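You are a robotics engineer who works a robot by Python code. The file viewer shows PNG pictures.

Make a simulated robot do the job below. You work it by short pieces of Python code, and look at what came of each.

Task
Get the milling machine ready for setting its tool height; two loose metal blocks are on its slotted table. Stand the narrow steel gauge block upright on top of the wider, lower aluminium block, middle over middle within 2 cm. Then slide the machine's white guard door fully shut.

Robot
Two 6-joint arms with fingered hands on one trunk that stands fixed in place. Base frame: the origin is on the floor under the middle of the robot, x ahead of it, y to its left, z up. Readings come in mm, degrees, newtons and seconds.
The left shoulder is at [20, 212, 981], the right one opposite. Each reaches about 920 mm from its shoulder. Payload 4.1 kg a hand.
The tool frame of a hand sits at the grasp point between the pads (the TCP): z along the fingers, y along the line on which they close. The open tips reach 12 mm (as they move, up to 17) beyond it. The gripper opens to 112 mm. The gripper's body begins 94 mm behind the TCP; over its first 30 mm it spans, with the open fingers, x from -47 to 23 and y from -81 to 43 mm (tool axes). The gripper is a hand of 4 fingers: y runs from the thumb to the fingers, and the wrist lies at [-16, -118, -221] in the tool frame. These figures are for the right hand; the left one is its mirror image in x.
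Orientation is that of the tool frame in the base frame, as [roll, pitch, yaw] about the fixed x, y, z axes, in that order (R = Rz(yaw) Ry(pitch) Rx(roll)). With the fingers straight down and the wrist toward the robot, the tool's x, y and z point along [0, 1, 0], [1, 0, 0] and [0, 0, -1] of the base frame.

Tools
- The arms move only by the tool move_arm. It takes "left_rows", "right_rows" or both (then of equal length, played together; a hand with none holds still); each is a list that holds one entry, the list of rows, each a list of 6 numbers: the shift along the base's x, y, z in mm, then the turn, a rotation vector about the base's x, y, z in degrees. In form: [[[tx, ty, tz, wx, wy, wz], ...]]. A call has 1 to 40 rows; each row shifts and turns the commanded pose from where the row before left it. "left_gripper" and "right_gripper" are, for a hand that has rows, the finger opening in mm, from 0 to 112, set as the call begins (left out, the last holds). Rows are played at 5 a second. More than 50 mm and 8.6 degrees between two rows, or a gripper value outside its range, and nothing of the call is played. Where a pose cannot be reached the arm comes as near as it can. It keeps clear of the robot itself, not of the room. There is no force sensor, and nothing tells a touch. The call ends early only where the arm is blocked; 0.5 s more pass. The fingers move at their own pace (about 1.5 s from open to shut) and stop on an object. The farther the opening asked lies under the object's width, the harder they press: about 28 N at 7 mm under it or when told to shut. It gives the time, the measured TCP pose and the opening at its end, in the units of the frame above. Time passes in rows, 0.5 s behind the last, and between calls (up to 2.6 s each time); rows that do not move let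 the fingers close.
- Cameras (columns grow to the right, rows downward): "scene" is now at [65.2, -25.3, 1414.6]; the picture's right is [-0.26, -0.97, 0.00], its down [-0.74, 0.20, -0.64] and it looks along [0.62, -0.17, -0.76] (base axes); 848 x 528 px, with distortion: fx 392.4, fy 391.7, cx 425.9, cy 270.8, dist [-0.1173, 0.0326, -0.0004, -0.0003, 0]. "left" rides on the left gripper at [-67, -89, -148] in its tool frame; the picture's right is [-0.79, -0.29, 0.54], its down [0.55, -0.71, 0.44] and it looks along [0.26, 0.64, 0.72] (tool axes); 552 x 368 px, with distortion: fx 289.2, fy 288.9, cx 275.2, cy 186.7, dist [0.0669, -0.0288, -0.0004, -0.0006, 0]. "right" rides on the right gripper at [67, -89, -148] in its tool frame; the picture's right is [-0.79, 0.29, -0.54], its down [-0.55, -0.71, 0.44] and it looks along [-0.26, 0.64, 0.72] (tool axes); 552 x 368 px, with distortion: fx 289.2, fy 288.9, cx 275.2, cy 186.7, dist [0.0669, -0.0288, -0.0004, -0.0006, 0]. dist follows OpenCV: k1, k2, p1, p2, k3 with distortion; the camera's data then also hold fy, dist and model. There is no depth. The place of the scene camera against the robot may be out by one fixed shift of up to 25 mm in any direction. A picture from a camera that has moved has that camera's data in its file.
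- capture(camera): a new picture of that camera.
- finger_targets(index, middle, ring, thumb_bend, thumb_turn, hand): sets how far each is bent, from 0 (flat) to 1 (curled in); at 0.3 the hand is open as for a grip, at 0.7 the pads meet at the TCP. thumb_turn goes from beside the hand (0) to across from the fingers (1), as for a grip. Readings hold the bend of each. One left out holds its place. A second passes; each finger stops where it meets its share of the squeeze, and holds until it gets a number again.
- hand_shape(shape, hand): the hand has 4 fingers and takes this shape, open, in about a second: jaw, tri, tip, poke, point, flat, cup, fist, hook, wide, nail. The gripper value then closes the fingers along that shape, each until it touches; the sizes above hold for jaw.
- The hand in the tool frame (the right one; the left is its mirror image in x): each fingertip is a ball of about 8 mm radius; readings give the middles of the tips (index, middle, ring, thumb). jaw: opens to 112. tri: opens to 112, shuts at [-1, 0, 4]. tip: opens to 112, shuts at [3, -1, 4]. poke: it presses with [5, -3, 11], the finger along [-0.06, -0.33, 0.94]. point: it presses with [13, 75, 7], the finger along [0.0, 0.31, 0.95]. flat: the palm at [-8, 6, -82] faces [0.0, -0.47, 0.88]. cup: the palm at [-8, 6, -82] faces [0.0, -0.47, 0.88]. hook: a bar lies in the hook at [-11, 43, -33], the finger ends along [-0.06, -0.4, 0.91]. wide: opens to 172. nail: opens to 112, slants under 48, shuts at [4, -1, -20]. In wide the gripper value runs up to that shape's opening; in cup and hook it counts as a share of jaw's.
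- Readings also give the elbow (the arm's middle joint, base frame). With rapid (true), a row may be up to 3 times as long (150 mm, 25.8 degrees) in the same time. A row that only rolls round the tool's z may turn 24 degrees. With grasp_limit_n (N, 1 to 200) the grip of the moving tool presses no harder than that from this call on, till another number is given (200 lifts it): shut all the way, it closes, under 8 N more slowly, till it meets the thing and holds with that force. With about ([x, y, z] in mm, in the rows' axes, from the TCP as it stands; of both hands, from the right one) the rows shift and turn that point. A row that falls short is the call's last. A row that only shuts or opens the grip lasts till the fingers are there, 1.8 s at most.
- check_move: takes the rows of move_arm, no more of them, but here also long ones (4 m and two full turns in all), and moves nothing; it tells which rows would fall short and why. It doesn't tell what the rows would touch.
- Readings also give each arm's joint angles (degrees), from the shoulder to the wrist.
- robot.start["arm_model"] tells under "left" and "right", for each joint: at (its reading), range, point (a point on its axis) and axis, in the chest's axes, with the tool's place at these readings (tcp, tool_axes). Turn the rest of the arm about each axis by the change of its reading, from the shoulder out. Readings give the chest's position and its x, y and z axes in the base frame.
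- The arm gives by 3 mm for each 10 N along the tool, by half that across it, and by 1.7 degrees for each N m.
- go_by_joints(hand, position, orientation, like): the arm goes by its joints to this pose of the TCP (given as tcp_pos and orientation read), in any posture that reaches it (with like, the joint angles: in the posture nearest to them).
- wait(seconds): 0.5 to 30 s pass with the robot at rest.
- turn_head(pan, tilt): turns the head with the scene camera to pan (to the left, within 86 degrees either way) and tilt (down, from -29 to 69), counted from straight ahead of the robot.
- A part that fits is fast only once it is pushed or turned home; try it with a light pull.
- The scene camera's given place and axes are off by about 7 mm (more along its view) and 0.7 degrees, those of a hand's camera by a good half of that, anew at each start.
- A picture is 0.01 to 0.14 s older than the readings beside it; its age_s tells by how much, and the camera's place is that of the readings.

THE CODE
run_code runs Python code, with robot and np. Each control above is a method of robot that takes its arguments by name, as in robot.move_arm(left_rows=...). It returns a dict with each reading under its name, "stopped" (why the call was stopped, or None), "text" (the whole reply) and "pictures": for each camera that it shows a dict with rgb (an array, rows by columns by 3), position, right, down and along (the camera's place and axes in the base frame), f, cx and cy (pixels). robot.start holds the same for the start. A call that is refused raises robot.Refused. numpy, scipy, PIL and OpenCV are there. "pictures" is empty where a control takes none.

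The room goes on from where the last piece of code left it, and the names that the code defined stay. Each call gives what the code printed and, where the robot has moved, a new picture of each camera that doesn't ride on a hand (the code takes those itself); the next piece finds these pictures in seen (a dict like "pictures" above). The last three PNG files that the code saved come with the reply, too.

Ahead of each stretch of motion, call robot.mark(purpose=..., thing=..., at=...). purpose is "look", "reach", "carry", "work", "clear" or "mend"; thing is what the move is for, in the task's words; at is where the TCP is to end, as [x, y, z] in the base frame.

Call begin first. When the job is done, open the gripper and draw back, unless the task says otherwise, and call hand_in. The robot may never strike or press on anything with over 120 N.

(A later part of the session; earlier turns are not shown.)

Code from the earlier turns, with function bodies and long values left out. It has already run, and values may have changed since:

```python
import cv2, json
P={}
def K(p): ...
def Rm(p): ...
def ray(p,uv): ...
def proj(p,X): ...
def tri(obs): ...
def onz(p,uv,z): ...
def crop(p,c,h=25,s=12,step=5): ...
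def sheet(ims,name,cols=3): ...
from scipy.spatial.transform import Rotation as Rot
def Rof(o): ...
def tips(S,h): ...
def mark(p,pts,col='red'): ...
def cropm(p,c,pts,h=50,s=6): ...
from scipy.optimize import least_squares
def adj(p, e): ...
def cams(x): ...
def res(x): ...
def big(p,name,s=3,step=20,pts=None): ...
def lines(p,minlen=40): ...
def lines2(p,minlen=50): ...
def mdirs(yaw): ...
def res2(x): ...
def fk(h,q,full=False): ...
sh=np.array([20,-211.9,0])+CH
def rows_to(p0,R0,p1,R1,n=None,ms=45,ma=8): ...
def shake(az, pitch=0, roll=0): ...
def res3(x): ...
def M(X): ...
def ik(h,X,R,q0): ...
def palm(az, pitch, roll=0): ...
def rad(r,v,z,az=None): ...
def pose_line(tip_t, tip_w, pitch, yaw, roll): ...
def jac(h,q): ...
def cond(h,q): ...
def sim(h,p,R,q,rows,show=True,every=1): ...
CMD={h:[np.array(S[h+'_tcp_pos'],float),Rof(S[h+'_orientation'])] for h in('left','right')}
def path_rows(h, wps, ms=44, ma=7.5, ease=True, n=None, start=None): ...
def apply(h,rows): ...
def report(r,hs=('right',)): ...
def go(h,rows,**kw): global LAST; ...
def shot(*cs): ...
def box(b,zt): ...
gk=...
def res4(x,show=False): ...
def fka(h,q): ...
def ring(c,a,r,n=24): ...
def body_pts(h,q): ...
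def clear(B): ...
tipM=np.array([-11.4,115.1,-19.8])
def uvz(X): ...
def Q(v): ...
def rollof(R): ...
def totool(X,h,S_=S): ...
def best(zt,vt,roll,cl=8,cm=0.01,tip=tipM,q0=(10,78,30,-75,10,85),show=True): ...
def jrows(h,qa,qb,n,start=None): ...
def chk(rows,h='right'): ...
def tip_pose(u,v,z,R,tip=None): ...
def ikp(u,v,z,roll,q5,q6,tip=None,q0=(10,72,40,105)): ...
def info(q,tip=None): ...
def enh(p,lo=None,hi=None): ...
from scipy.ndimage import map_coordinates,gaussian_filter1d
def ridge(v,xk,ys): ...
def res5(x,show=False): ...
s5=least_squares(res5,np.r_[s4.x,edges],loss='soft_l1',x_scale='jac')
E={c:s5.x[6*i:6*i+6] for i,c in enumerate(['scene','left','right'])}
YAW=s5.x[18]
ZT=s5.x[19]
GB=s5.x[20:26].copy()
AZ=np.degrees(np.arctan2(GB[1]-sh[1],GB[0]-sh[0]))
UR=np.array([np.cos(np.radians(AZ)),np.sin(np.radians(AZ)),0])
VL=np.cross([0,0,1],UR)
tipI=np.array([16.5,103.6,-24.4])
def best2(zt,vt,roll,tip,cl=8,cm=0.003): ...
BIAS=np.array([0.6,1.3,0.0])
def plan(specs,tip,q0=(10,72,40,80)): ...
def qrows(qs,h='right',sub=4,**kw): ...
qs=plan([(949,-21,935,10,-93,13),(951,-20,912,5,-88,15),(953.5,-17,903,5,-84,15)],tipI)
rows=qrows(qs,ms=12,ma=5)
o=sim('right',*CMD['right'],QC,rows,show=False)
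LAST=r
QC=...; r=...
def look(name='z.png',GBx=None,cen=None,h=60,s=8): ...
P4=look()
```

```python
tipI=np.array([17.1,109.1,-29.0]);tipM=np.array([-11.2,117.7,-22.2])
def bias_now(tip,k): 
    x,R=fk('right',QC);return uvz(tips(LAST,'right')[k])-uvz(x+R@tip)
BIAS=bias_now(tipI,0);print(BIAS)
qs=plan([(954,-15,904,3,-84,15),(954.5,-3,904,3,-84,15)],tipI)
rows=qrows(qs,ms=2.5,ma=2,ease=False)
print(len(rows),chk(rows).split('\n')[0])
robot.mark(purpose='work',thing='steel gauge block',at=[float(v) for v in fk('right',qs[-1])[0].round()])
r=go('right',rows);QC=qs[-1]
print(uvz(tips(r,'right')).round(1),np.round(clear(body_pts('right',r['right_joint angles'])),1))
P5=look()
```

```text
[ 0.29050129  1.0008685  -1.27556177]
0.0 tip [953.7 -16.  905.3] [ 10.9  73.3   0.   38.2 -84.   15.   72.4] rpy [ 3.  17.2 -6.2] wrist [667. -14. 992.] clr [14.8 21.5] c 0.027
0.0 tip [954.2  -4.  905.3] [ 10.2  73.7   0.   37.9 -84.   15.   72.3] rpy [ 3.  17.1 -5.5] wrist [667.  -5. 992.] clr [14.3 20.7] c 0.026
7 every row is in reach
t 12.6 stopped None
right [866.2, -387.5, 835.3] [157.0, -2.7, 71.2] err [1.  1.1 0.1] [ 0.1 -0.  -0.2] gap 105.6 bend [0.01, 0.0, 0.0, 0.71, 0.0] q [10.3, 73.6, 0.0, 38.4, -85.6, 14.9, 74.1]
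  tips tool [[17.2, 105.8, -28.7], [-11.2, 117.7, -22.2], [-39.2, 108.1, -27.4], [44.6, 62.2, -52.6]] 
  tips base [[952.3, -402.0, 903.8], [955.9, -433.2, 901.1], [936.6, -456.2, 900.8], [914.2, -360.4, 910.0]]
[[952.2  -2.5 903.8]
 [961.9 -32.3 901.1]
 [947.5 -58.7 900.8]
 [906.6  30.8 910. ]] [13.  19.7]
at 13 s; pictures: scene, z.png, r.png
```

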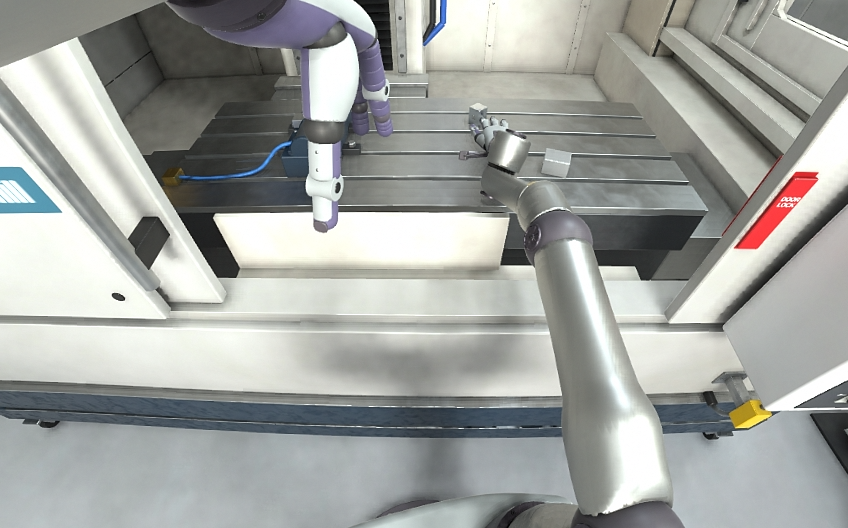

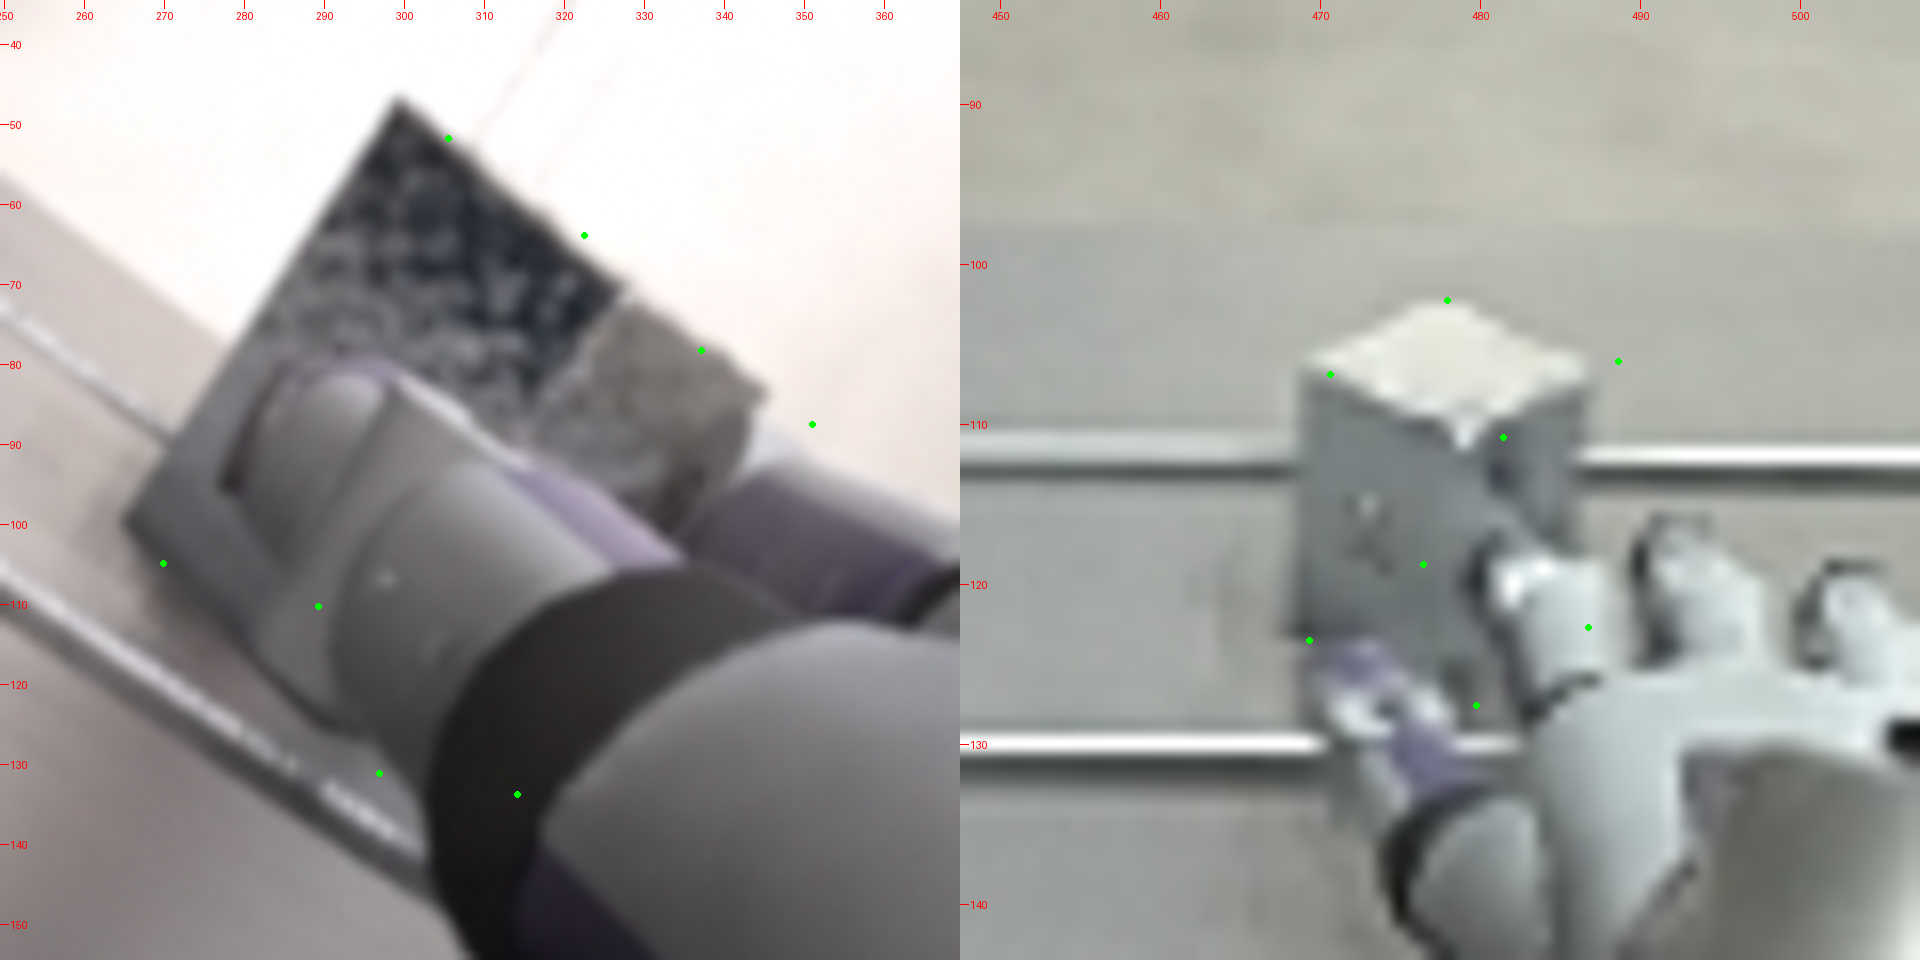

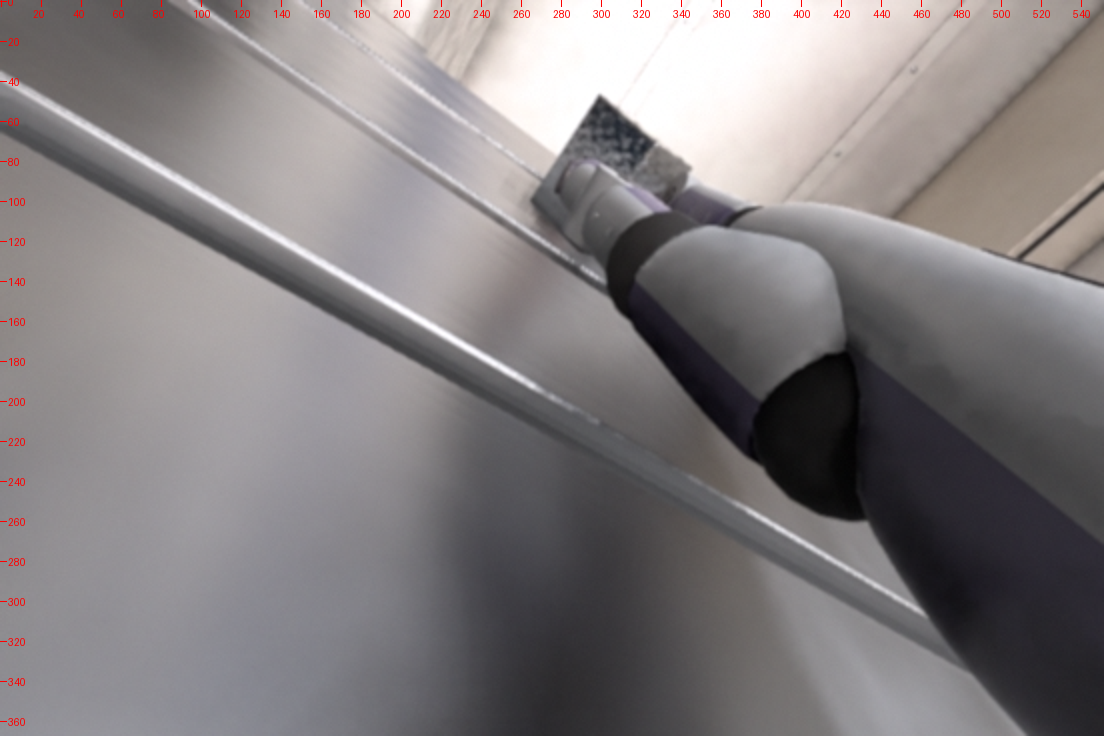

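```python
KEY={'tn':(-1,-1,1),'tl':(-1,1,1),'tr':(1,-1,1),'tf':(1,1,1),'bn':(-1,-1,0),'bl':(-1,1,0),'br':(1,-1,0),'bf':(1,1,0)}
GB[5]=49.7
def fitg(Pn,obs,g0=None,tilt=False):
    g0=GB if g0 is None else g0;cams_={c:adj(Pn[c],E[c]) for c in obs}
    def corners(x):
        b=box([x[0],x[1],x[2],*g0[3:]],ZT)
        if tilt:
            c=np.array([x[0],x[1],ZT+25]);R=Rot.from_rotvec(np.radians([x[4],x[5],0])).as_matrix();b={k:c+R@(v-c)+[0,0,x[3]] for k,v in b.items()}
        return b
    def f(x):
        b=corners(x);return np.concatenate([proj(cams_[c],b[KEY[k]])[0]-uv for c in obs for k,uv in obs[c].items()])
    o=least_squares(f,list(g0[:3])+([0,0,0] if tilt else []))
    b=corners(o.x);print('fit',o.x.round(1),'uv',uvz([*o.x[:2],0]).round(1)[:2],'mach',M([*o.x[:2],0])[:2],'res',o.fun.round(1))
    print('   ',{k:uvz(b[v]).round(1).tolist() for k,v in KEY.items() if k[0]=='t' or tilt})
    return np.r_[o.x[:3],g0[3:]]
g4=fitg(P4,{'right':{'tl':(285.3,42.2),'tn':(318,69),'tr':(333.5,78),'bl':(251.7,99.7)},'scene':{'tl':(470.7,107.2),'tr':(488.3,106.7),'tn':(481.3,111),'tf':(478.2,102)}})
g5=fitg(P5,{'right':{'tl':(299.3,45.7),'tn':(328.3,70),'tr':(345.7,83.3),'bl':(264.6,99.7)},'scene':{'tl':(468.7,106.4),'tr':(486.8,106.5),'tn':(479,110.4),'tf':(477.6,101.7)}})
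for i in range(3):
    r=robot.capture(camera='scene');print(r.get('right_fingertips'))
```

```text
fit [ 977.3 -403.1  -53.8] uv [976.9   1.3] mach [1049.2 -129.9] res [ 0.2 -0.5  0.9 -0.8  1.1 -0.1 -0.5 -0.2 -0.5 -0.3 -0.1 -0.6 -0.3 -0.2 -0.7  0.3]
    {'tn': [952.4, 0.4, 932.2], 'tl': [975.7, 25.9, 932.2], 'tr': [978.2, -23.2, 932.2], 'tf': [1001.5, 2.3, 932.2]}
fit [ 981.5 -399.6  -60.3] uv [980.3   5.6] mach [1052.3 -125.4] res [ 0.3 -0.3  0.3  0.1  1.1 -0.1 -0.4 -0.2 -0.4 -0.5 -0.2 -0.5 -0.8 -0.1 -0.8  0. ]
    {'tn': [955.8, 7.5, 932.2], 'tl': [981.8, 30.2, 932.2], 'tr': [978.8, -18.9, 932.2], 'tf': [1004.8, 3.8, 932.2]}
None
None
None
at 13 s; pictures: none, as the robot has not moved
```

```python
def gray(p): return cv2.cvtColor(p['rgb'],cv2.COLOR_RGB2GRAY).astype(float)
def topcent(p):
    g=gray(p);sub=g[98:112,464:492];
    # table brightness behind ~ median of top rows
    bg=np.median(g[99:102,464:470]);hi=np.sort(sub[:12].ravel())[-15:].mean()
    w=np.clip((sub-(bg+0.3*(hi-bg)))/(0.5*(hi-bg)),0,1);w[12:,:5]=0;w[12:,23:]=0
    yy,xx=np.mgrid[98:112,464:492]
    ref=[]
    for x0_ in (455,505):
        pr=g[108:116,x0_-5:x0_+5].mean(1);s=np.arange(0,7,0.02);f=map_coordinates(pr,[s],order=3);ref.append(108+s[f.argmax()])
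    return np.round([(w*xx).sum()/w.sum(),(w*yy).sum()/w.sum(),w.sum(),ref[0]],2)
for nm,p in [('0',P['scene']),('4',P4['scene']),('5',P5['scene'])]: print(nm,topcent(p),p['position'],p['along'])
caps=[robot.capture(camera='scene')['pictures']['scene'] for i in range(6)]
for p in caps: print('now',topcent(p))
cs=adj(P5['scene'],E['scene']);a=proj(cs,[*GB[:2],932])[0];print(a,proj(cs,np.array([*GB[:2],932])+UR)[0]-a,proj(cs,np.array([*GB[:2],932])+VL)[0]-a)
sheet([crop(P4['right'],(272,105),35,14,5),crop(P5['right'],(285,105),35,14,5),crop(P4['left'],(283,57),35,14,5),crop(P5['left'],(283,57),35,14,5)],'z.png',2)
```

```text
0 [479.64 106.53  64.96 111.28] [  65.2  -25.3 1414.6] [ 0.6229 -0.1658 -0.7645]
4 [479.61 106.59  66.87 111.3 ] [  65.2  -25.3 1414.6] [ 0.6229 -0.1658 -0.7645]
5 [478.09 106.17  65.85 111.3 ] [  65.2  -25.3 1414.6] [ 0.6229 -0.1658 -0.7645]
now [478.09 106.17  65.71 111.3 ]
now [478.07 106.16  65.81 111.3 ]
now [478.06 106.16  65.5  111.3 ]
now [478.07 106.16  65.8  111.3 ]
now [478.08 106.17  65.64 111.3 ]
now [478.07 106.15  65.12 111.3 ]
[479.68552852 106.34580107] [-0.05764792 -0.17423213] [-0.37021258  0.00729819]
at 13 s; pictures: z.png
```

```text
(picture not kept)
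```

```python
G5=g5.copy();c5=np.array([978.2+2.45,0.7+3.75]);G5[:2]=(sh+c5[0]*UR+c5[1]*VL)[:2];GB=G5
print({k:uvz(box(GB,ZT)[v]).round(1).tolist() for k,v in KEY.items() if k[0]=='t'})
BIAS=np.array([0.5,1.0,-0.7])
for roll in (5,15): 
    for cm in (0.0,0.002,0.004): best(942,-11,roll,8,cm,tipM)
qs=plan([(958,-36,922,5,-88,14),(960,-30,952,10,-94,11),(972,-14,953,12,-90,7.5),(975.6,-10,946,12,-86,6.3),(975.6,-10,941.5,12,-85,6.3)],tipM)
rows=qrows(qs,ms=10,ma=4)
o=sim('right',*CMD['right'],QC,rows,show=False)
for p,R,q in o: print(uvz(p+R@tipI).round(1),uvz(p+R@tipM).round(1),q.round(),np.round(clear(body_pts('right',q)),1))
print(chk(rows))
```

```text
{'tn': [956.1, 6.3, 932.2], 'tl': [982.1, 29.0, 932.2], 'tr': [979.2, -20.1, 932.2], 'tf': [1005.2, 2.6, 932.2]}
z 942 v -11 reach 976.7 [ 10.6  78.8   0.   26.9 -85.1   7.7  72. ] roll,pitch,yaw [ 5.   8.7 -0.8] wrist [671.  -7. 989.] clr [ 8.  16.9] c -0.0
z 942 v -11 reach 976.6 [ 10.7  78.5   0.   27.5 -87.    7.9  74. ] roll,pitch,yaw [ 5.   8.8 -1. ] wrist [671.  -6. 989.] clr [ 8.  17.4] c 0.002
z 942 v -11 reach 976.4 [ 10.7  78.3   0.   28.1 -88.9   8.   76. ] roll,pitch,yaw [ 5.   8.9 -1.2] wrist [671.  -5. 990.] clr [ 8.  17.8] c 0.004
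z 942 v -11 reach 976.7 [ 10.4  78.6   0.   27.5 -84.9   6.1  81.9] roll,pitch,yaw [15.   8.6 -1.2] wrist [671.  -5. 988.] clr [ 8.  17.4] c -0.0
z 942 v -11 reach 976.5 [ 10.5  78.3   0.   28.1 -87.1   6.2  84.1] roll,pitch,yaw [15.   8.8 -1.4] wrist [671.  -4. 989.] clr [ 8.  17.8] c 0.002
z 942 v -11 reach 976.3 [ 10.6  78.    0.   28.7 -89.3   6.4  86.4] roll,pitch,yaw [15.   8.9 -1.7] wrist [671.  -3. 990.] clr [ 8.  18.2] c 0.004
0.0 tip [957.5 -37.  922.7] [ 10.4  69.9   0.   42.7 -88.   14.   78.2] rpy [ 5.  16.7 -5.3] wrist [ 663.  -10. 1012.] clr [32.7 29.3] c 0.035
0.0 tip [959.5 -31.  952.7] [ 10.6  67.9   0.   43.9 -94.   11.   88.1] rpy [10.  14.2 -3.9] wrist [ 661.  -11. 1028.] clr [46.8 40.2] c 0.034
0.0 tip [971.5 -15.  953.7] [ 10.4  73.2   0.   35.4 -90.    7.5  84.4] rpy [12.  10.8 -1.4] wrist [ 668.   -8. 1012.] clr [29.9 34.3] c 0.013
0.0 tip [975.1 -11.  946.7] [ 10.5  76.3   0.   30.9 -86.    6.3  79.9] rpy [12.   9.5 -0.6] wrist [671.  -9. 998.] clr [17.2 25.3] c 0.004
0.0 tip [975.1 -11.  942.2] [ 10.5  76.7   0.   30.5 -85.    6.3  78.9] rpy [12.   9.7 -0.5] wrist [671.  -9. 994.] clr [14.1 23.2] c 0.003
[953.6  -5.  910.5] [960.5 -34.2 906.1] [ 10.  73.   0.  39. -85.  15.  74.] [18.5 23.3]
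[952.2  -6.6 920. ] [959.  -35.8 915.2] [ 10.  71.   0.  41. -87.  14.  76.] [26.2 26. ]
[950.8  -7.6 929.4] [957.6 -36.7 924.2] [ 10.  70.   0.  43. -88.  14.  79.] [33.4 29.8]
[951.5  -6.1 939.2] [958.4 -35.1 933.4] [ 10.  69.   0.  43. -90.  13.  82.] [37.6 32.9]
[952.   -4.5 948.8] [959.  -33.3 942.5] [ 11.  69.   0.  44. -92.  12.  85.] [41.8 36.1]
[952.3  -2.6 958.3] [959.4 -31.3 951.3] [ 11.  68.   0.  44. -94.  11.  88.] [46.1 39.7]
[956.6   3.  960. ] [964.2 -25.5 952.8] [ 11.  70.   0.  41. -93.  10.  87.] [40.9 37.7]
[961.    9.7 960.6] [969.2 -18.6 953.3] [ 10.  72.   0.  37. -91.   8.  85.] [33.7 35.1]
[964.4  14.8 958. ] [973.2 -13.3 950.6] [ 10.  75.   0.  33. -88.   7.  83.] [24.3 30.5]
[965.9  17.  952.9] [975.1 -11.  945.6] [ 11.  76.   0.  31. -86.   6.  80.] [16.4 24.8]
[965.9  17.  949.5] [975.1 -11.  942.2] [ 11.  77.   0.  31. -85.   6.  79.] [14.1 23.2]
every row is in reach
right fingertips at the last pose, as now bent (base frame): [[968.0, -384.0, 947.0], [974.0, -414.0, 943.0], [956.0, -437.0, 936.0], [927.0, -344.0, 952.0]]
at 13 s; pictures: scene
```

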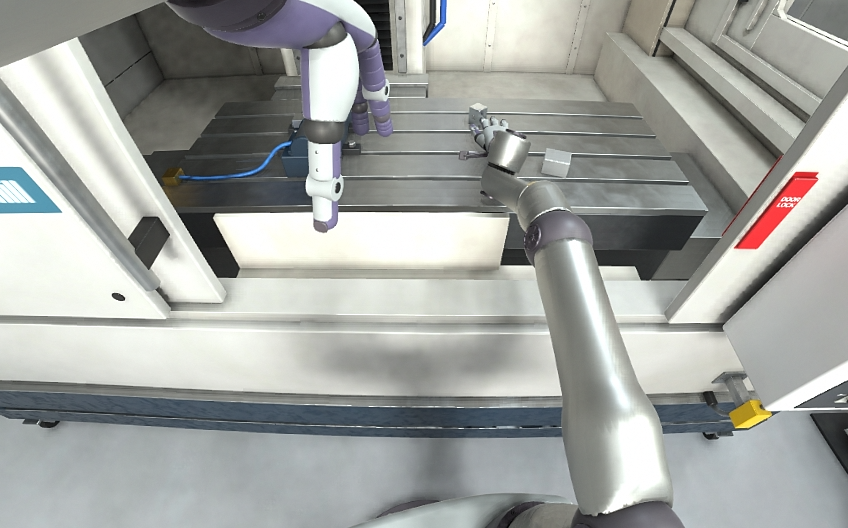

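```python
qs=plan([(958.5,-35.5,904,4,-86,15),(958,-36,925,5,-88,14),(960,-30,952,10,-94,11),(972,-14,953,12,-90,7.5),(976.5,-10,943.5,12,-86,6.3)],tipM)
rows=qrows(qs,ms=10,ma=4)
robot.mark(purpose='reach',thing='steel gauge block',at=[float(v) for v in fk('right',qs[-1])[0].round()])
r=go('right',rows);QC=qs[-1]
print(uvz(tips(r,'right')).round(1),np.round(clear(body_pts('right',r['right_joint angles'])),1))
P6=look();print(topcent(P6['scene']))
```

```text
0.0 tip [958.  -36.5 904.7] [ 10.4  71.9   0.   40.7 -86.   15.   75.6] rpy [ 4.  17.6 -5.9] wrist [665.  -7. 998.] clr [20.1 22.3] c 0.033
0.0 tip [957.5 -37.  925.7] [ 10.4  69.6   0.   42.8 -88.   14.   78.2] rpy [ 5.  16.6 -5.3] wrist [ 663.  -10. 1014.] clr [34.9 30.8] c 0.035
0.0 tip [959.5 -31.  952.7] [ 10.6  67.9   0.   43.9 -94.   11.   88.1] rpy [10.  14.2 -3.9] wrist [ 661.  -11. 1028.] clr [46.8 40.2] c 0.034
0.0 tip [971.5 -15.  953.7] [ 10.4  73.2   0.   35.4 -90.    7.5  84.4] rpy [12.  10.8 -1.4] wrist [ 668.   -8. 1012.] clr [29.9 34.3] c 0.013
0.0 tip [976.  -11.  944.2] [ 10.6  77.4   0.   29.3 -86.    6.3  79.9] rpy [12.   9.1 -0.8] wrist [671.  -7. 993.] clr [12.2 22.3] c 0.003
t 15.2 stopped None
right [895.5, -364.8, 868.4] [149.4, -11.3, 75.0] err [ 1.4  0.9 -0.5] [-0.4  0.2 -0. ] gap 0.2 bend [0.0, 0.0, 0.0, 0.71, 0.0] q [11.4, 76.6, 0.0, 31.2, -95.8, 5.6, 89.2]
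  tips tool [[17.7, 107.6, -27.3], [-11.2, 117.7, -22.2], [-39.2, 108.1, -27.4], [44.6, 62.2, -52.6]] 
  tips base [[972.1, -383.2, 948.6], [975.6, -413.7, 943.7], [958.0, -437.3, 937.8], [928.8, -344.0, 952.6]]
[[967.8  19.8 948.6]
 [977.3  -9.3 943.7]
 [964.7 -36.  937.8]
 [917.7  49.7 952.6]] [ 8.9 20.1]
[482.25 106.62  60.01 111.3 ]
at 15 s; pictures: scene, z.png, r.png
```

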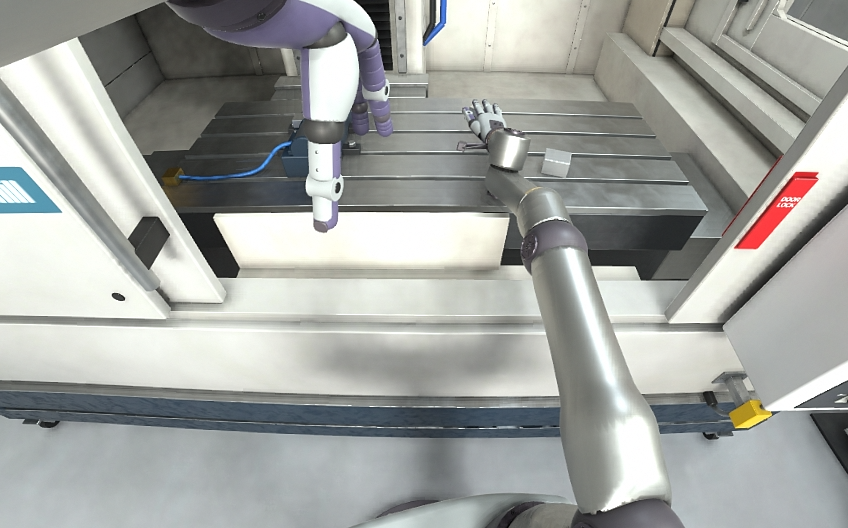

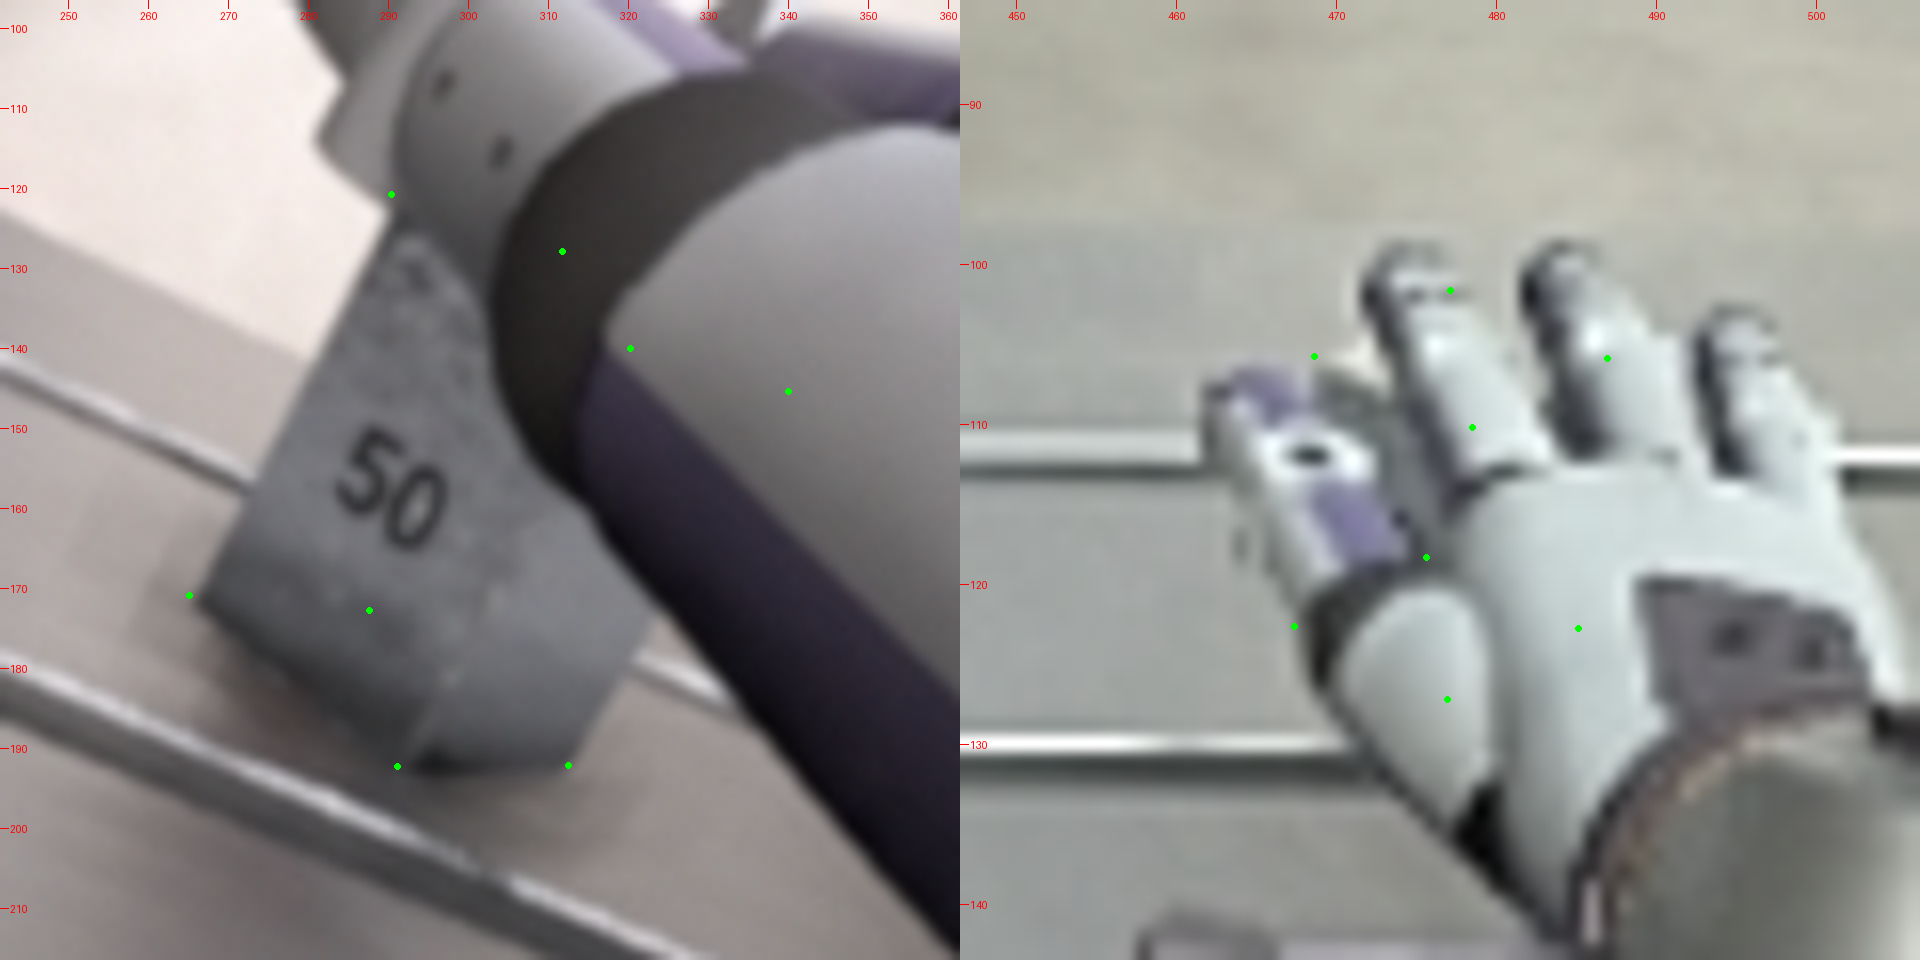

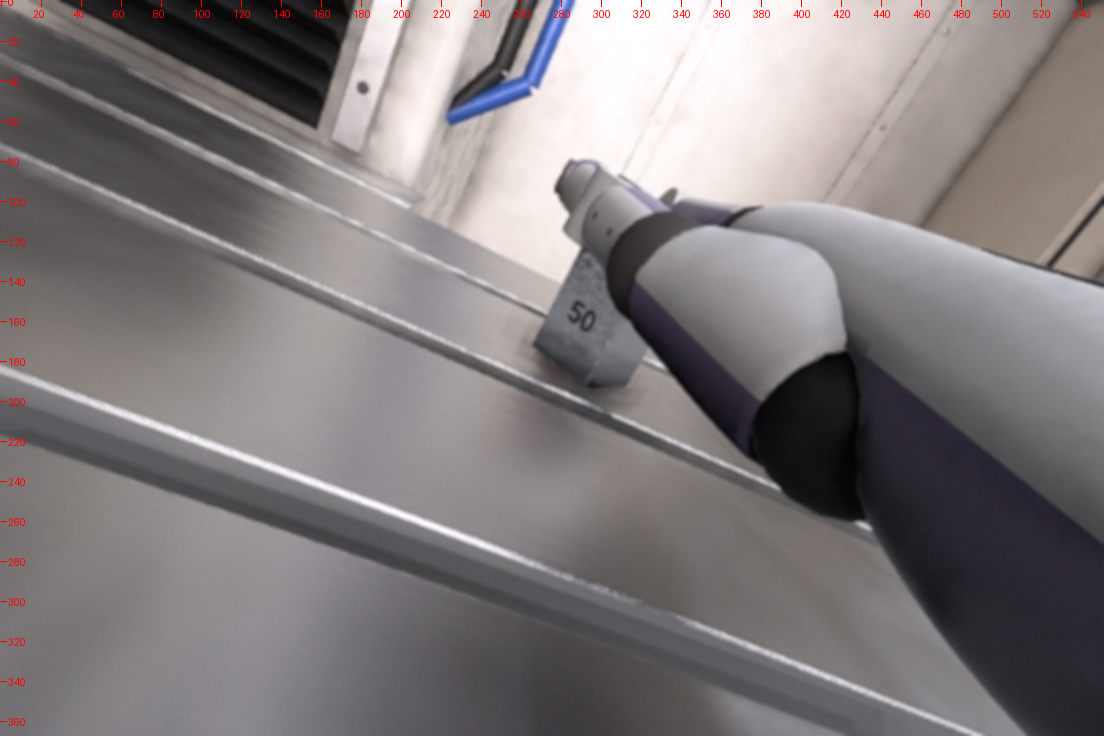

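```python
g6=fitg(P6,{'right':{'bl':(265.8,171.7),'bn':(291.7,193),'br':(312.5,192.3)}})
robot.mark(purpose='work',thing='steel gauge block',at=[880,-355,868])
r=robot.finger_targets(middle=0.07,hand='right');LAST=r;report(r)
print(uvz(tips(r,'right')).round(1),np.round(clear(body_pts('right',r['right_joint angles'])),1))
P7=look(GBx=g6)
```

```text
fit [ 980.8 -400.8  -59.3] uv [979.8   4.3] mach [1051.9 -126.8] res [-0.4 -0.3  0.2 -0.   0.3  0.1]
    {'tn': [955.3, 5.7, 932.2], 'tl': [980.9, 28.8, 932.2], 'tr': [978.8, -20.3, 932.2], 'tf': [1004.4, 2.9, 932.2]}
t 16.5 stopped None
right [895.2, -366.2, 873.7] [148.4, -11.4, 75.2] err [ 1.1 -0.5  4.8] [-0.5 -0.8 -0. ] gap 43.3 bend [0.0, 0.08, 0.0, 0.71, 0.0] q [11.4, 77.0, 0.0, 30.0, -96.2, 5.5, 89.4]
  tips tool [[16.9, 106.5, -28.5], [-11.0, 105.3, -11.6], [-39.2, 108.1, -27.4], [44.6, 62.2, -52.6]] 
  tips base [[968.6, -384.8, 955.5], [970.0, -410.4, 935.3], [956.5, -438.5, 944.4], [927.0, -345.2, 958.4]]
[[964.8  17.6 955.5]
 [971.2  -7.3 935.3]
 [963.5 -37.4 944.4]
 [916.2  48.2 958.4]] [10.1 21. ]
at 16 s; pictures: scene, z.png, r.png
```

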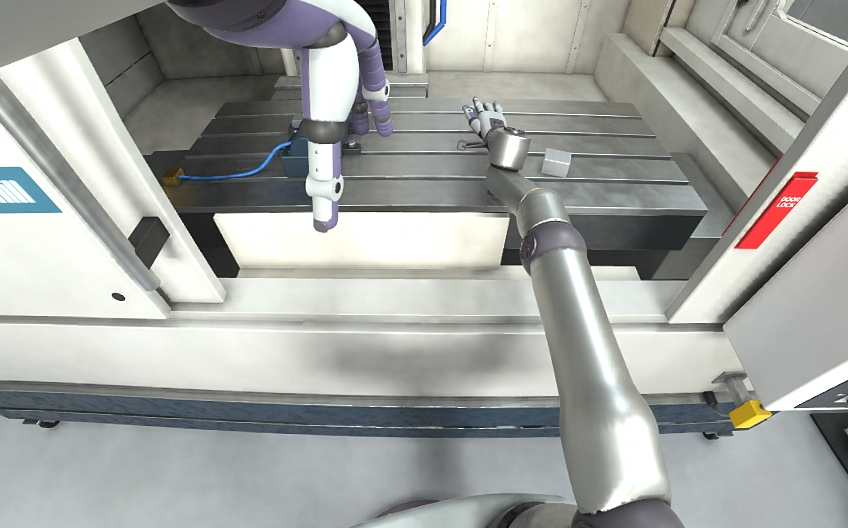

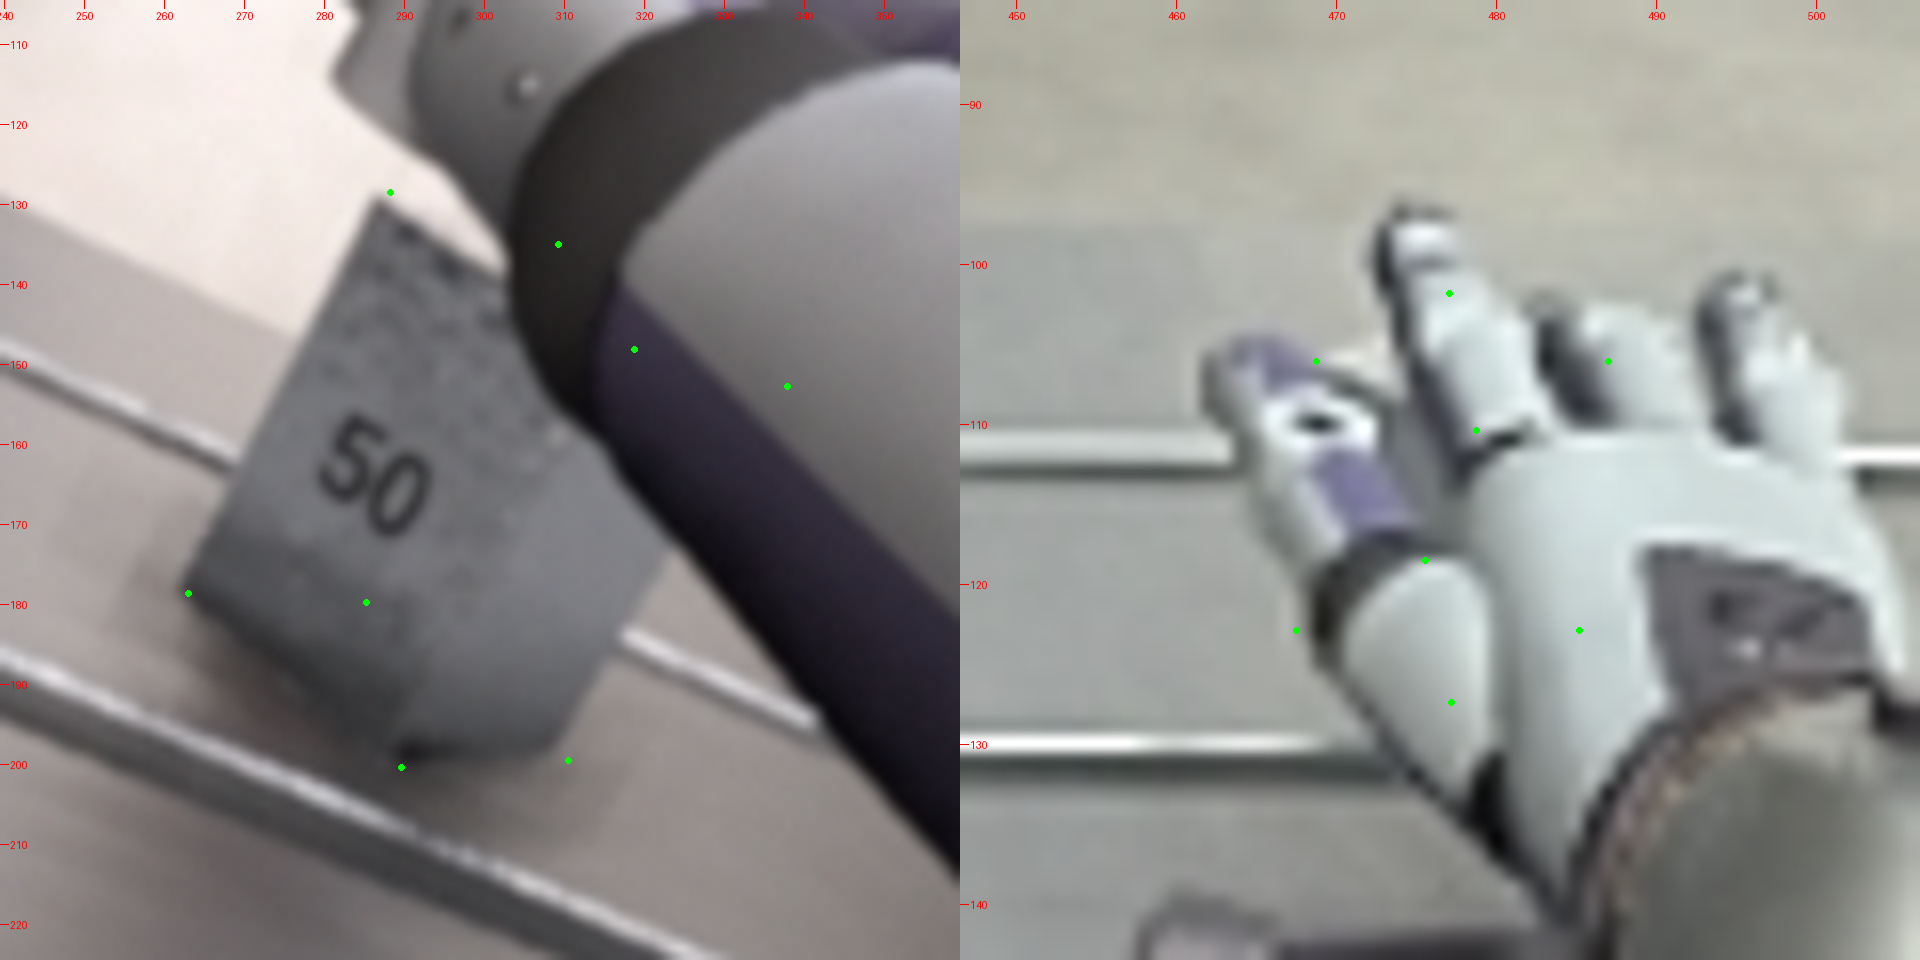

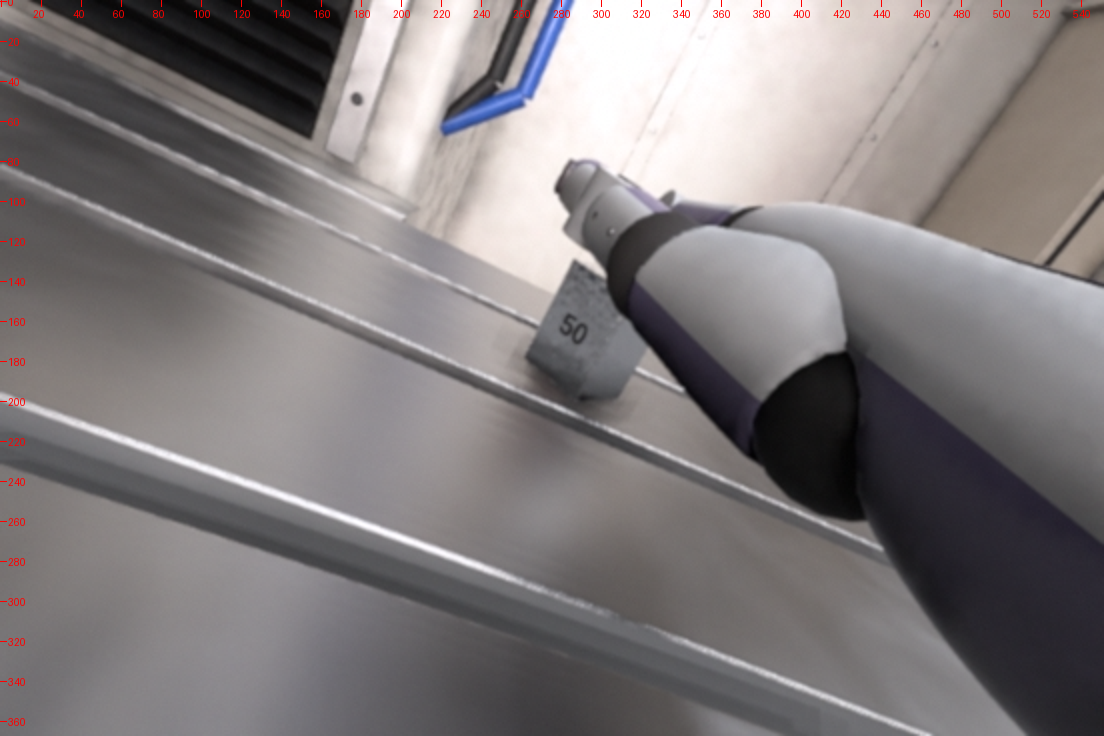

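```python
tipP=np.array([-11.0,107.0,-13.0])
def cur(tip): x,R=fk('right',QC);return uvz(x+R@tip)
c=cur(tipP);print(c)
BIAS=np.zeros(3)
qs=plan([(c[0]-6,c[1]+3.7,c[2],12,-87,8)],tipP)
rows=qrows(qs,ms=1.6,ma=0.5,ease=False);print(len(rows))
r=go('right',rows);QC=qs[-1]
print(uvz(tips(r,'right')).round(1),np.round(clear(body_pts('right',r['right_joint angles'])),1))
P8=look(GBx=g6)
```

```text
[971.6871275   -7.81590267 931.14501461]
0.0 tip [965.7  -4.1 931.1] [  9.9  73.6   0.   35.6 -87.    8.   81.6] rpy [12.  11.8 -1. ] wrist [ 668.   -3. 1007.] clr [26.8 31.6] c 0.012
7
t 18.4 stopped None
right [887.9, -360.5, 874.9] [151.3, -11.2, 74.2] err [ 1.5 -0.5  1.9] [-0.5 -0.6 -0.2] gap 43.3 bend [0.0, 0.06, 0.0, 0.71, 0.0] q [10.7, 73.2, 0.0, 36.6, -97.5, 7.4, 91.5]
  tips tool [[16.9, 106.5, -28.5], [-11.1, 107.7, -12.7], [-39.2, 108.1, -27.4], [44.6, 62.2, -52.6]] 
  tips base [[965.1, -380.5, 952.9], [966.6, -406.8, 934.4], [952.0, -433.9, 941.8], [924.0, -340.6, 958.1]]
[[960.5  21.1 952.9]
 [967.2  -4.4 934.4]
 [958.2 -33.9 941.8]
 [912.3  52.1 958.1]] [23.4 29.2]
at 18 s; pictures: scene, z.png, r.png
```

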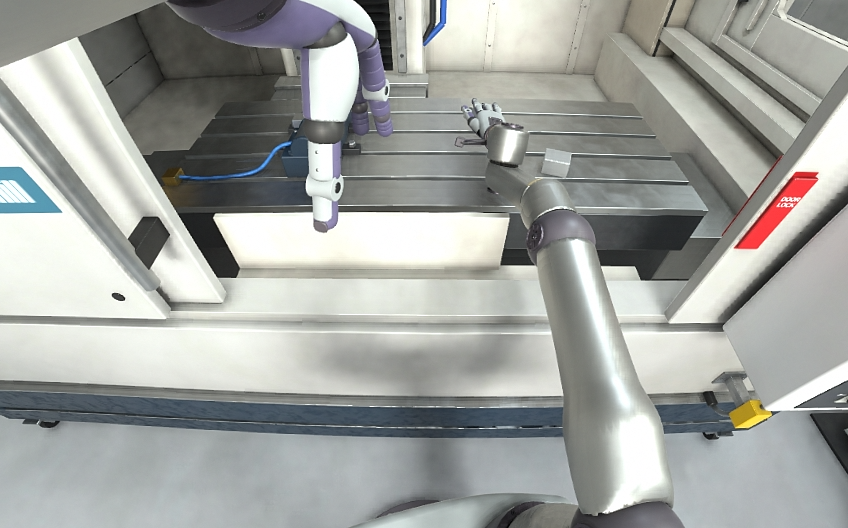

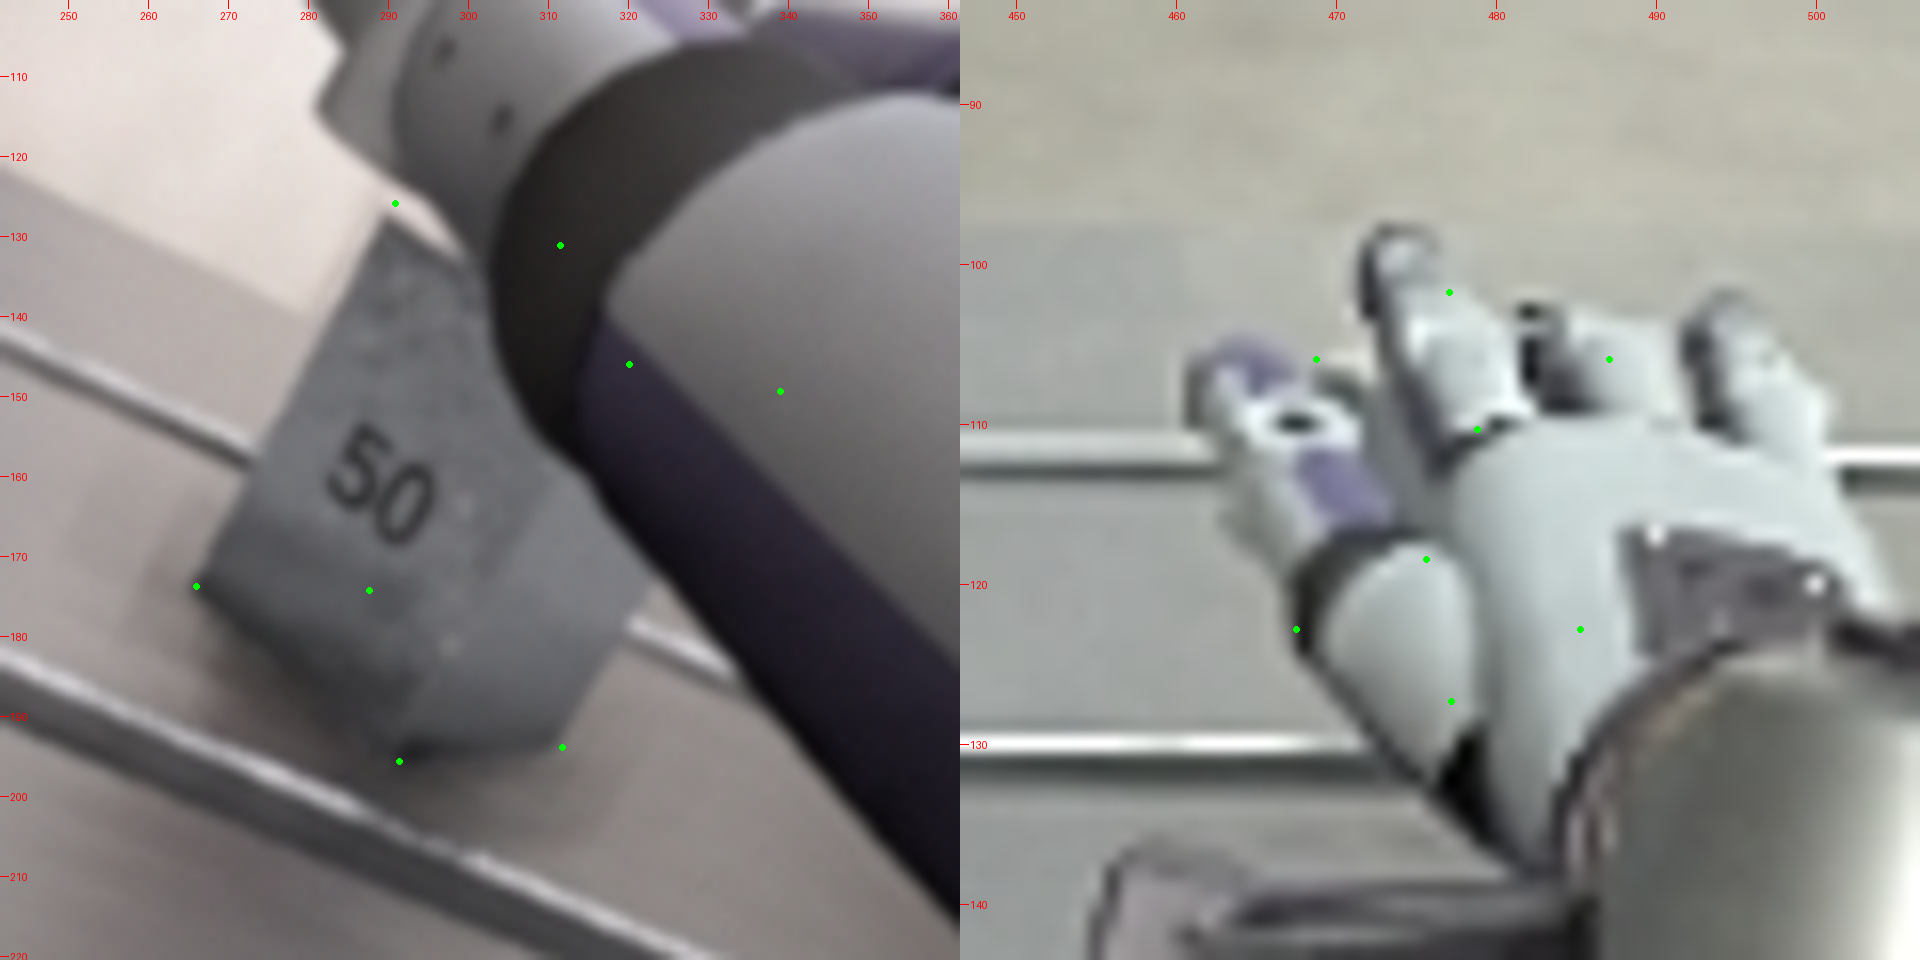

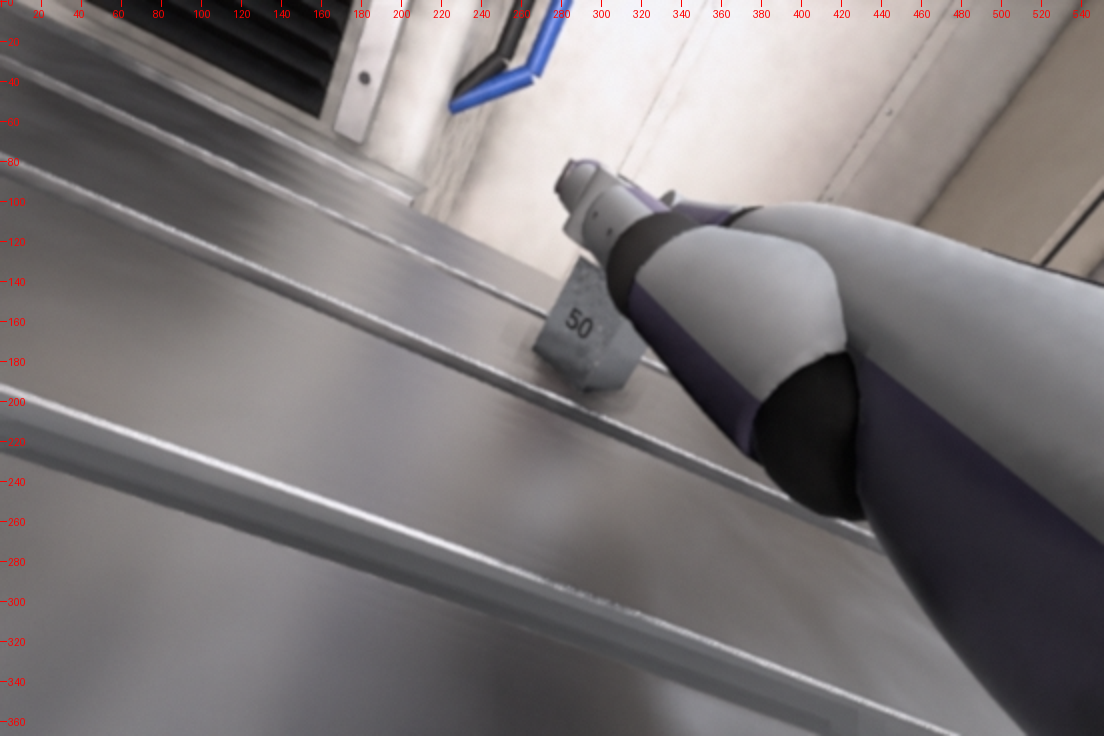

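```python
def avg(c,n=6):
    ps=[robot.capture(camera=c)['pictures'][c] for i in range(n)];p=dict(ps[0]);p['rgb']=np.mean([q['rgb'] for q in ps],0).round().astype(np.uint8);return p
pl_=avg('left');ps_=avg('scene');Bp=np.array(list(box(g6,ZT).values()));T=tips(LAST,'right')
ims=[]
for p,c in [(P6['left'],'left'),(P7['left'],'left'),(pl_,'left'),(P6['scene'],'scene'),(P7['scene'],'scene'),(ps_,'scene')]:
    cam=adj(p,E[c]);ims.append(cropm(p,proj(cam,Bp).mean(0)+[3,-6],np.vstack([proj(cam,Bp[1::2]),proj(cam,T[1])]) if p is pl_ or p is ps_ else [],20,16))
sheet(ims,'z.png',3)
for Pn,ob in [(P7,{'bl':(262,178),'tl':(286.3,129.3),'bn':(288.5,199.7),'br':(308.5,198.3)}),(P8,{'bl':(265.8,174),'tl':(289.7,127),'bn':(290,195),'br':(311,193.3)})]: fitg(Pn,{'right':ob})
```

```text
fit [ 981.5 -399.4  -57.4] uv [980.2   5.8] mach [1052.2 -125.2] res [-0.6  0.1  0.4 -1.4  0.3  0.2  0.4  0. ]
    {'tn': [955.7, 6.5, 932.2], 'tl': [980.5, 30.4, 932.2], 'tr': [980.0, -18.7, 932.2], 'tf': [1004.8, 5.2, 932.2]}
fit [ 980.6 -399.9  -59.3] uv [979.5   5.2] mach [1051.5 -125.9] res [-0.6 -0.4  0.4 -1.5  0.6  0.4  0.1  0.5]
    {'tn': [955.0, 6.6, 932.2], 'tl': [980.6, 29.7, 932.2], 'tr': [978.5, -19.4, 932.2], 'tf': [1004.0, 3.8, 932.2]}
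at 18 s; pictures: z.png
```

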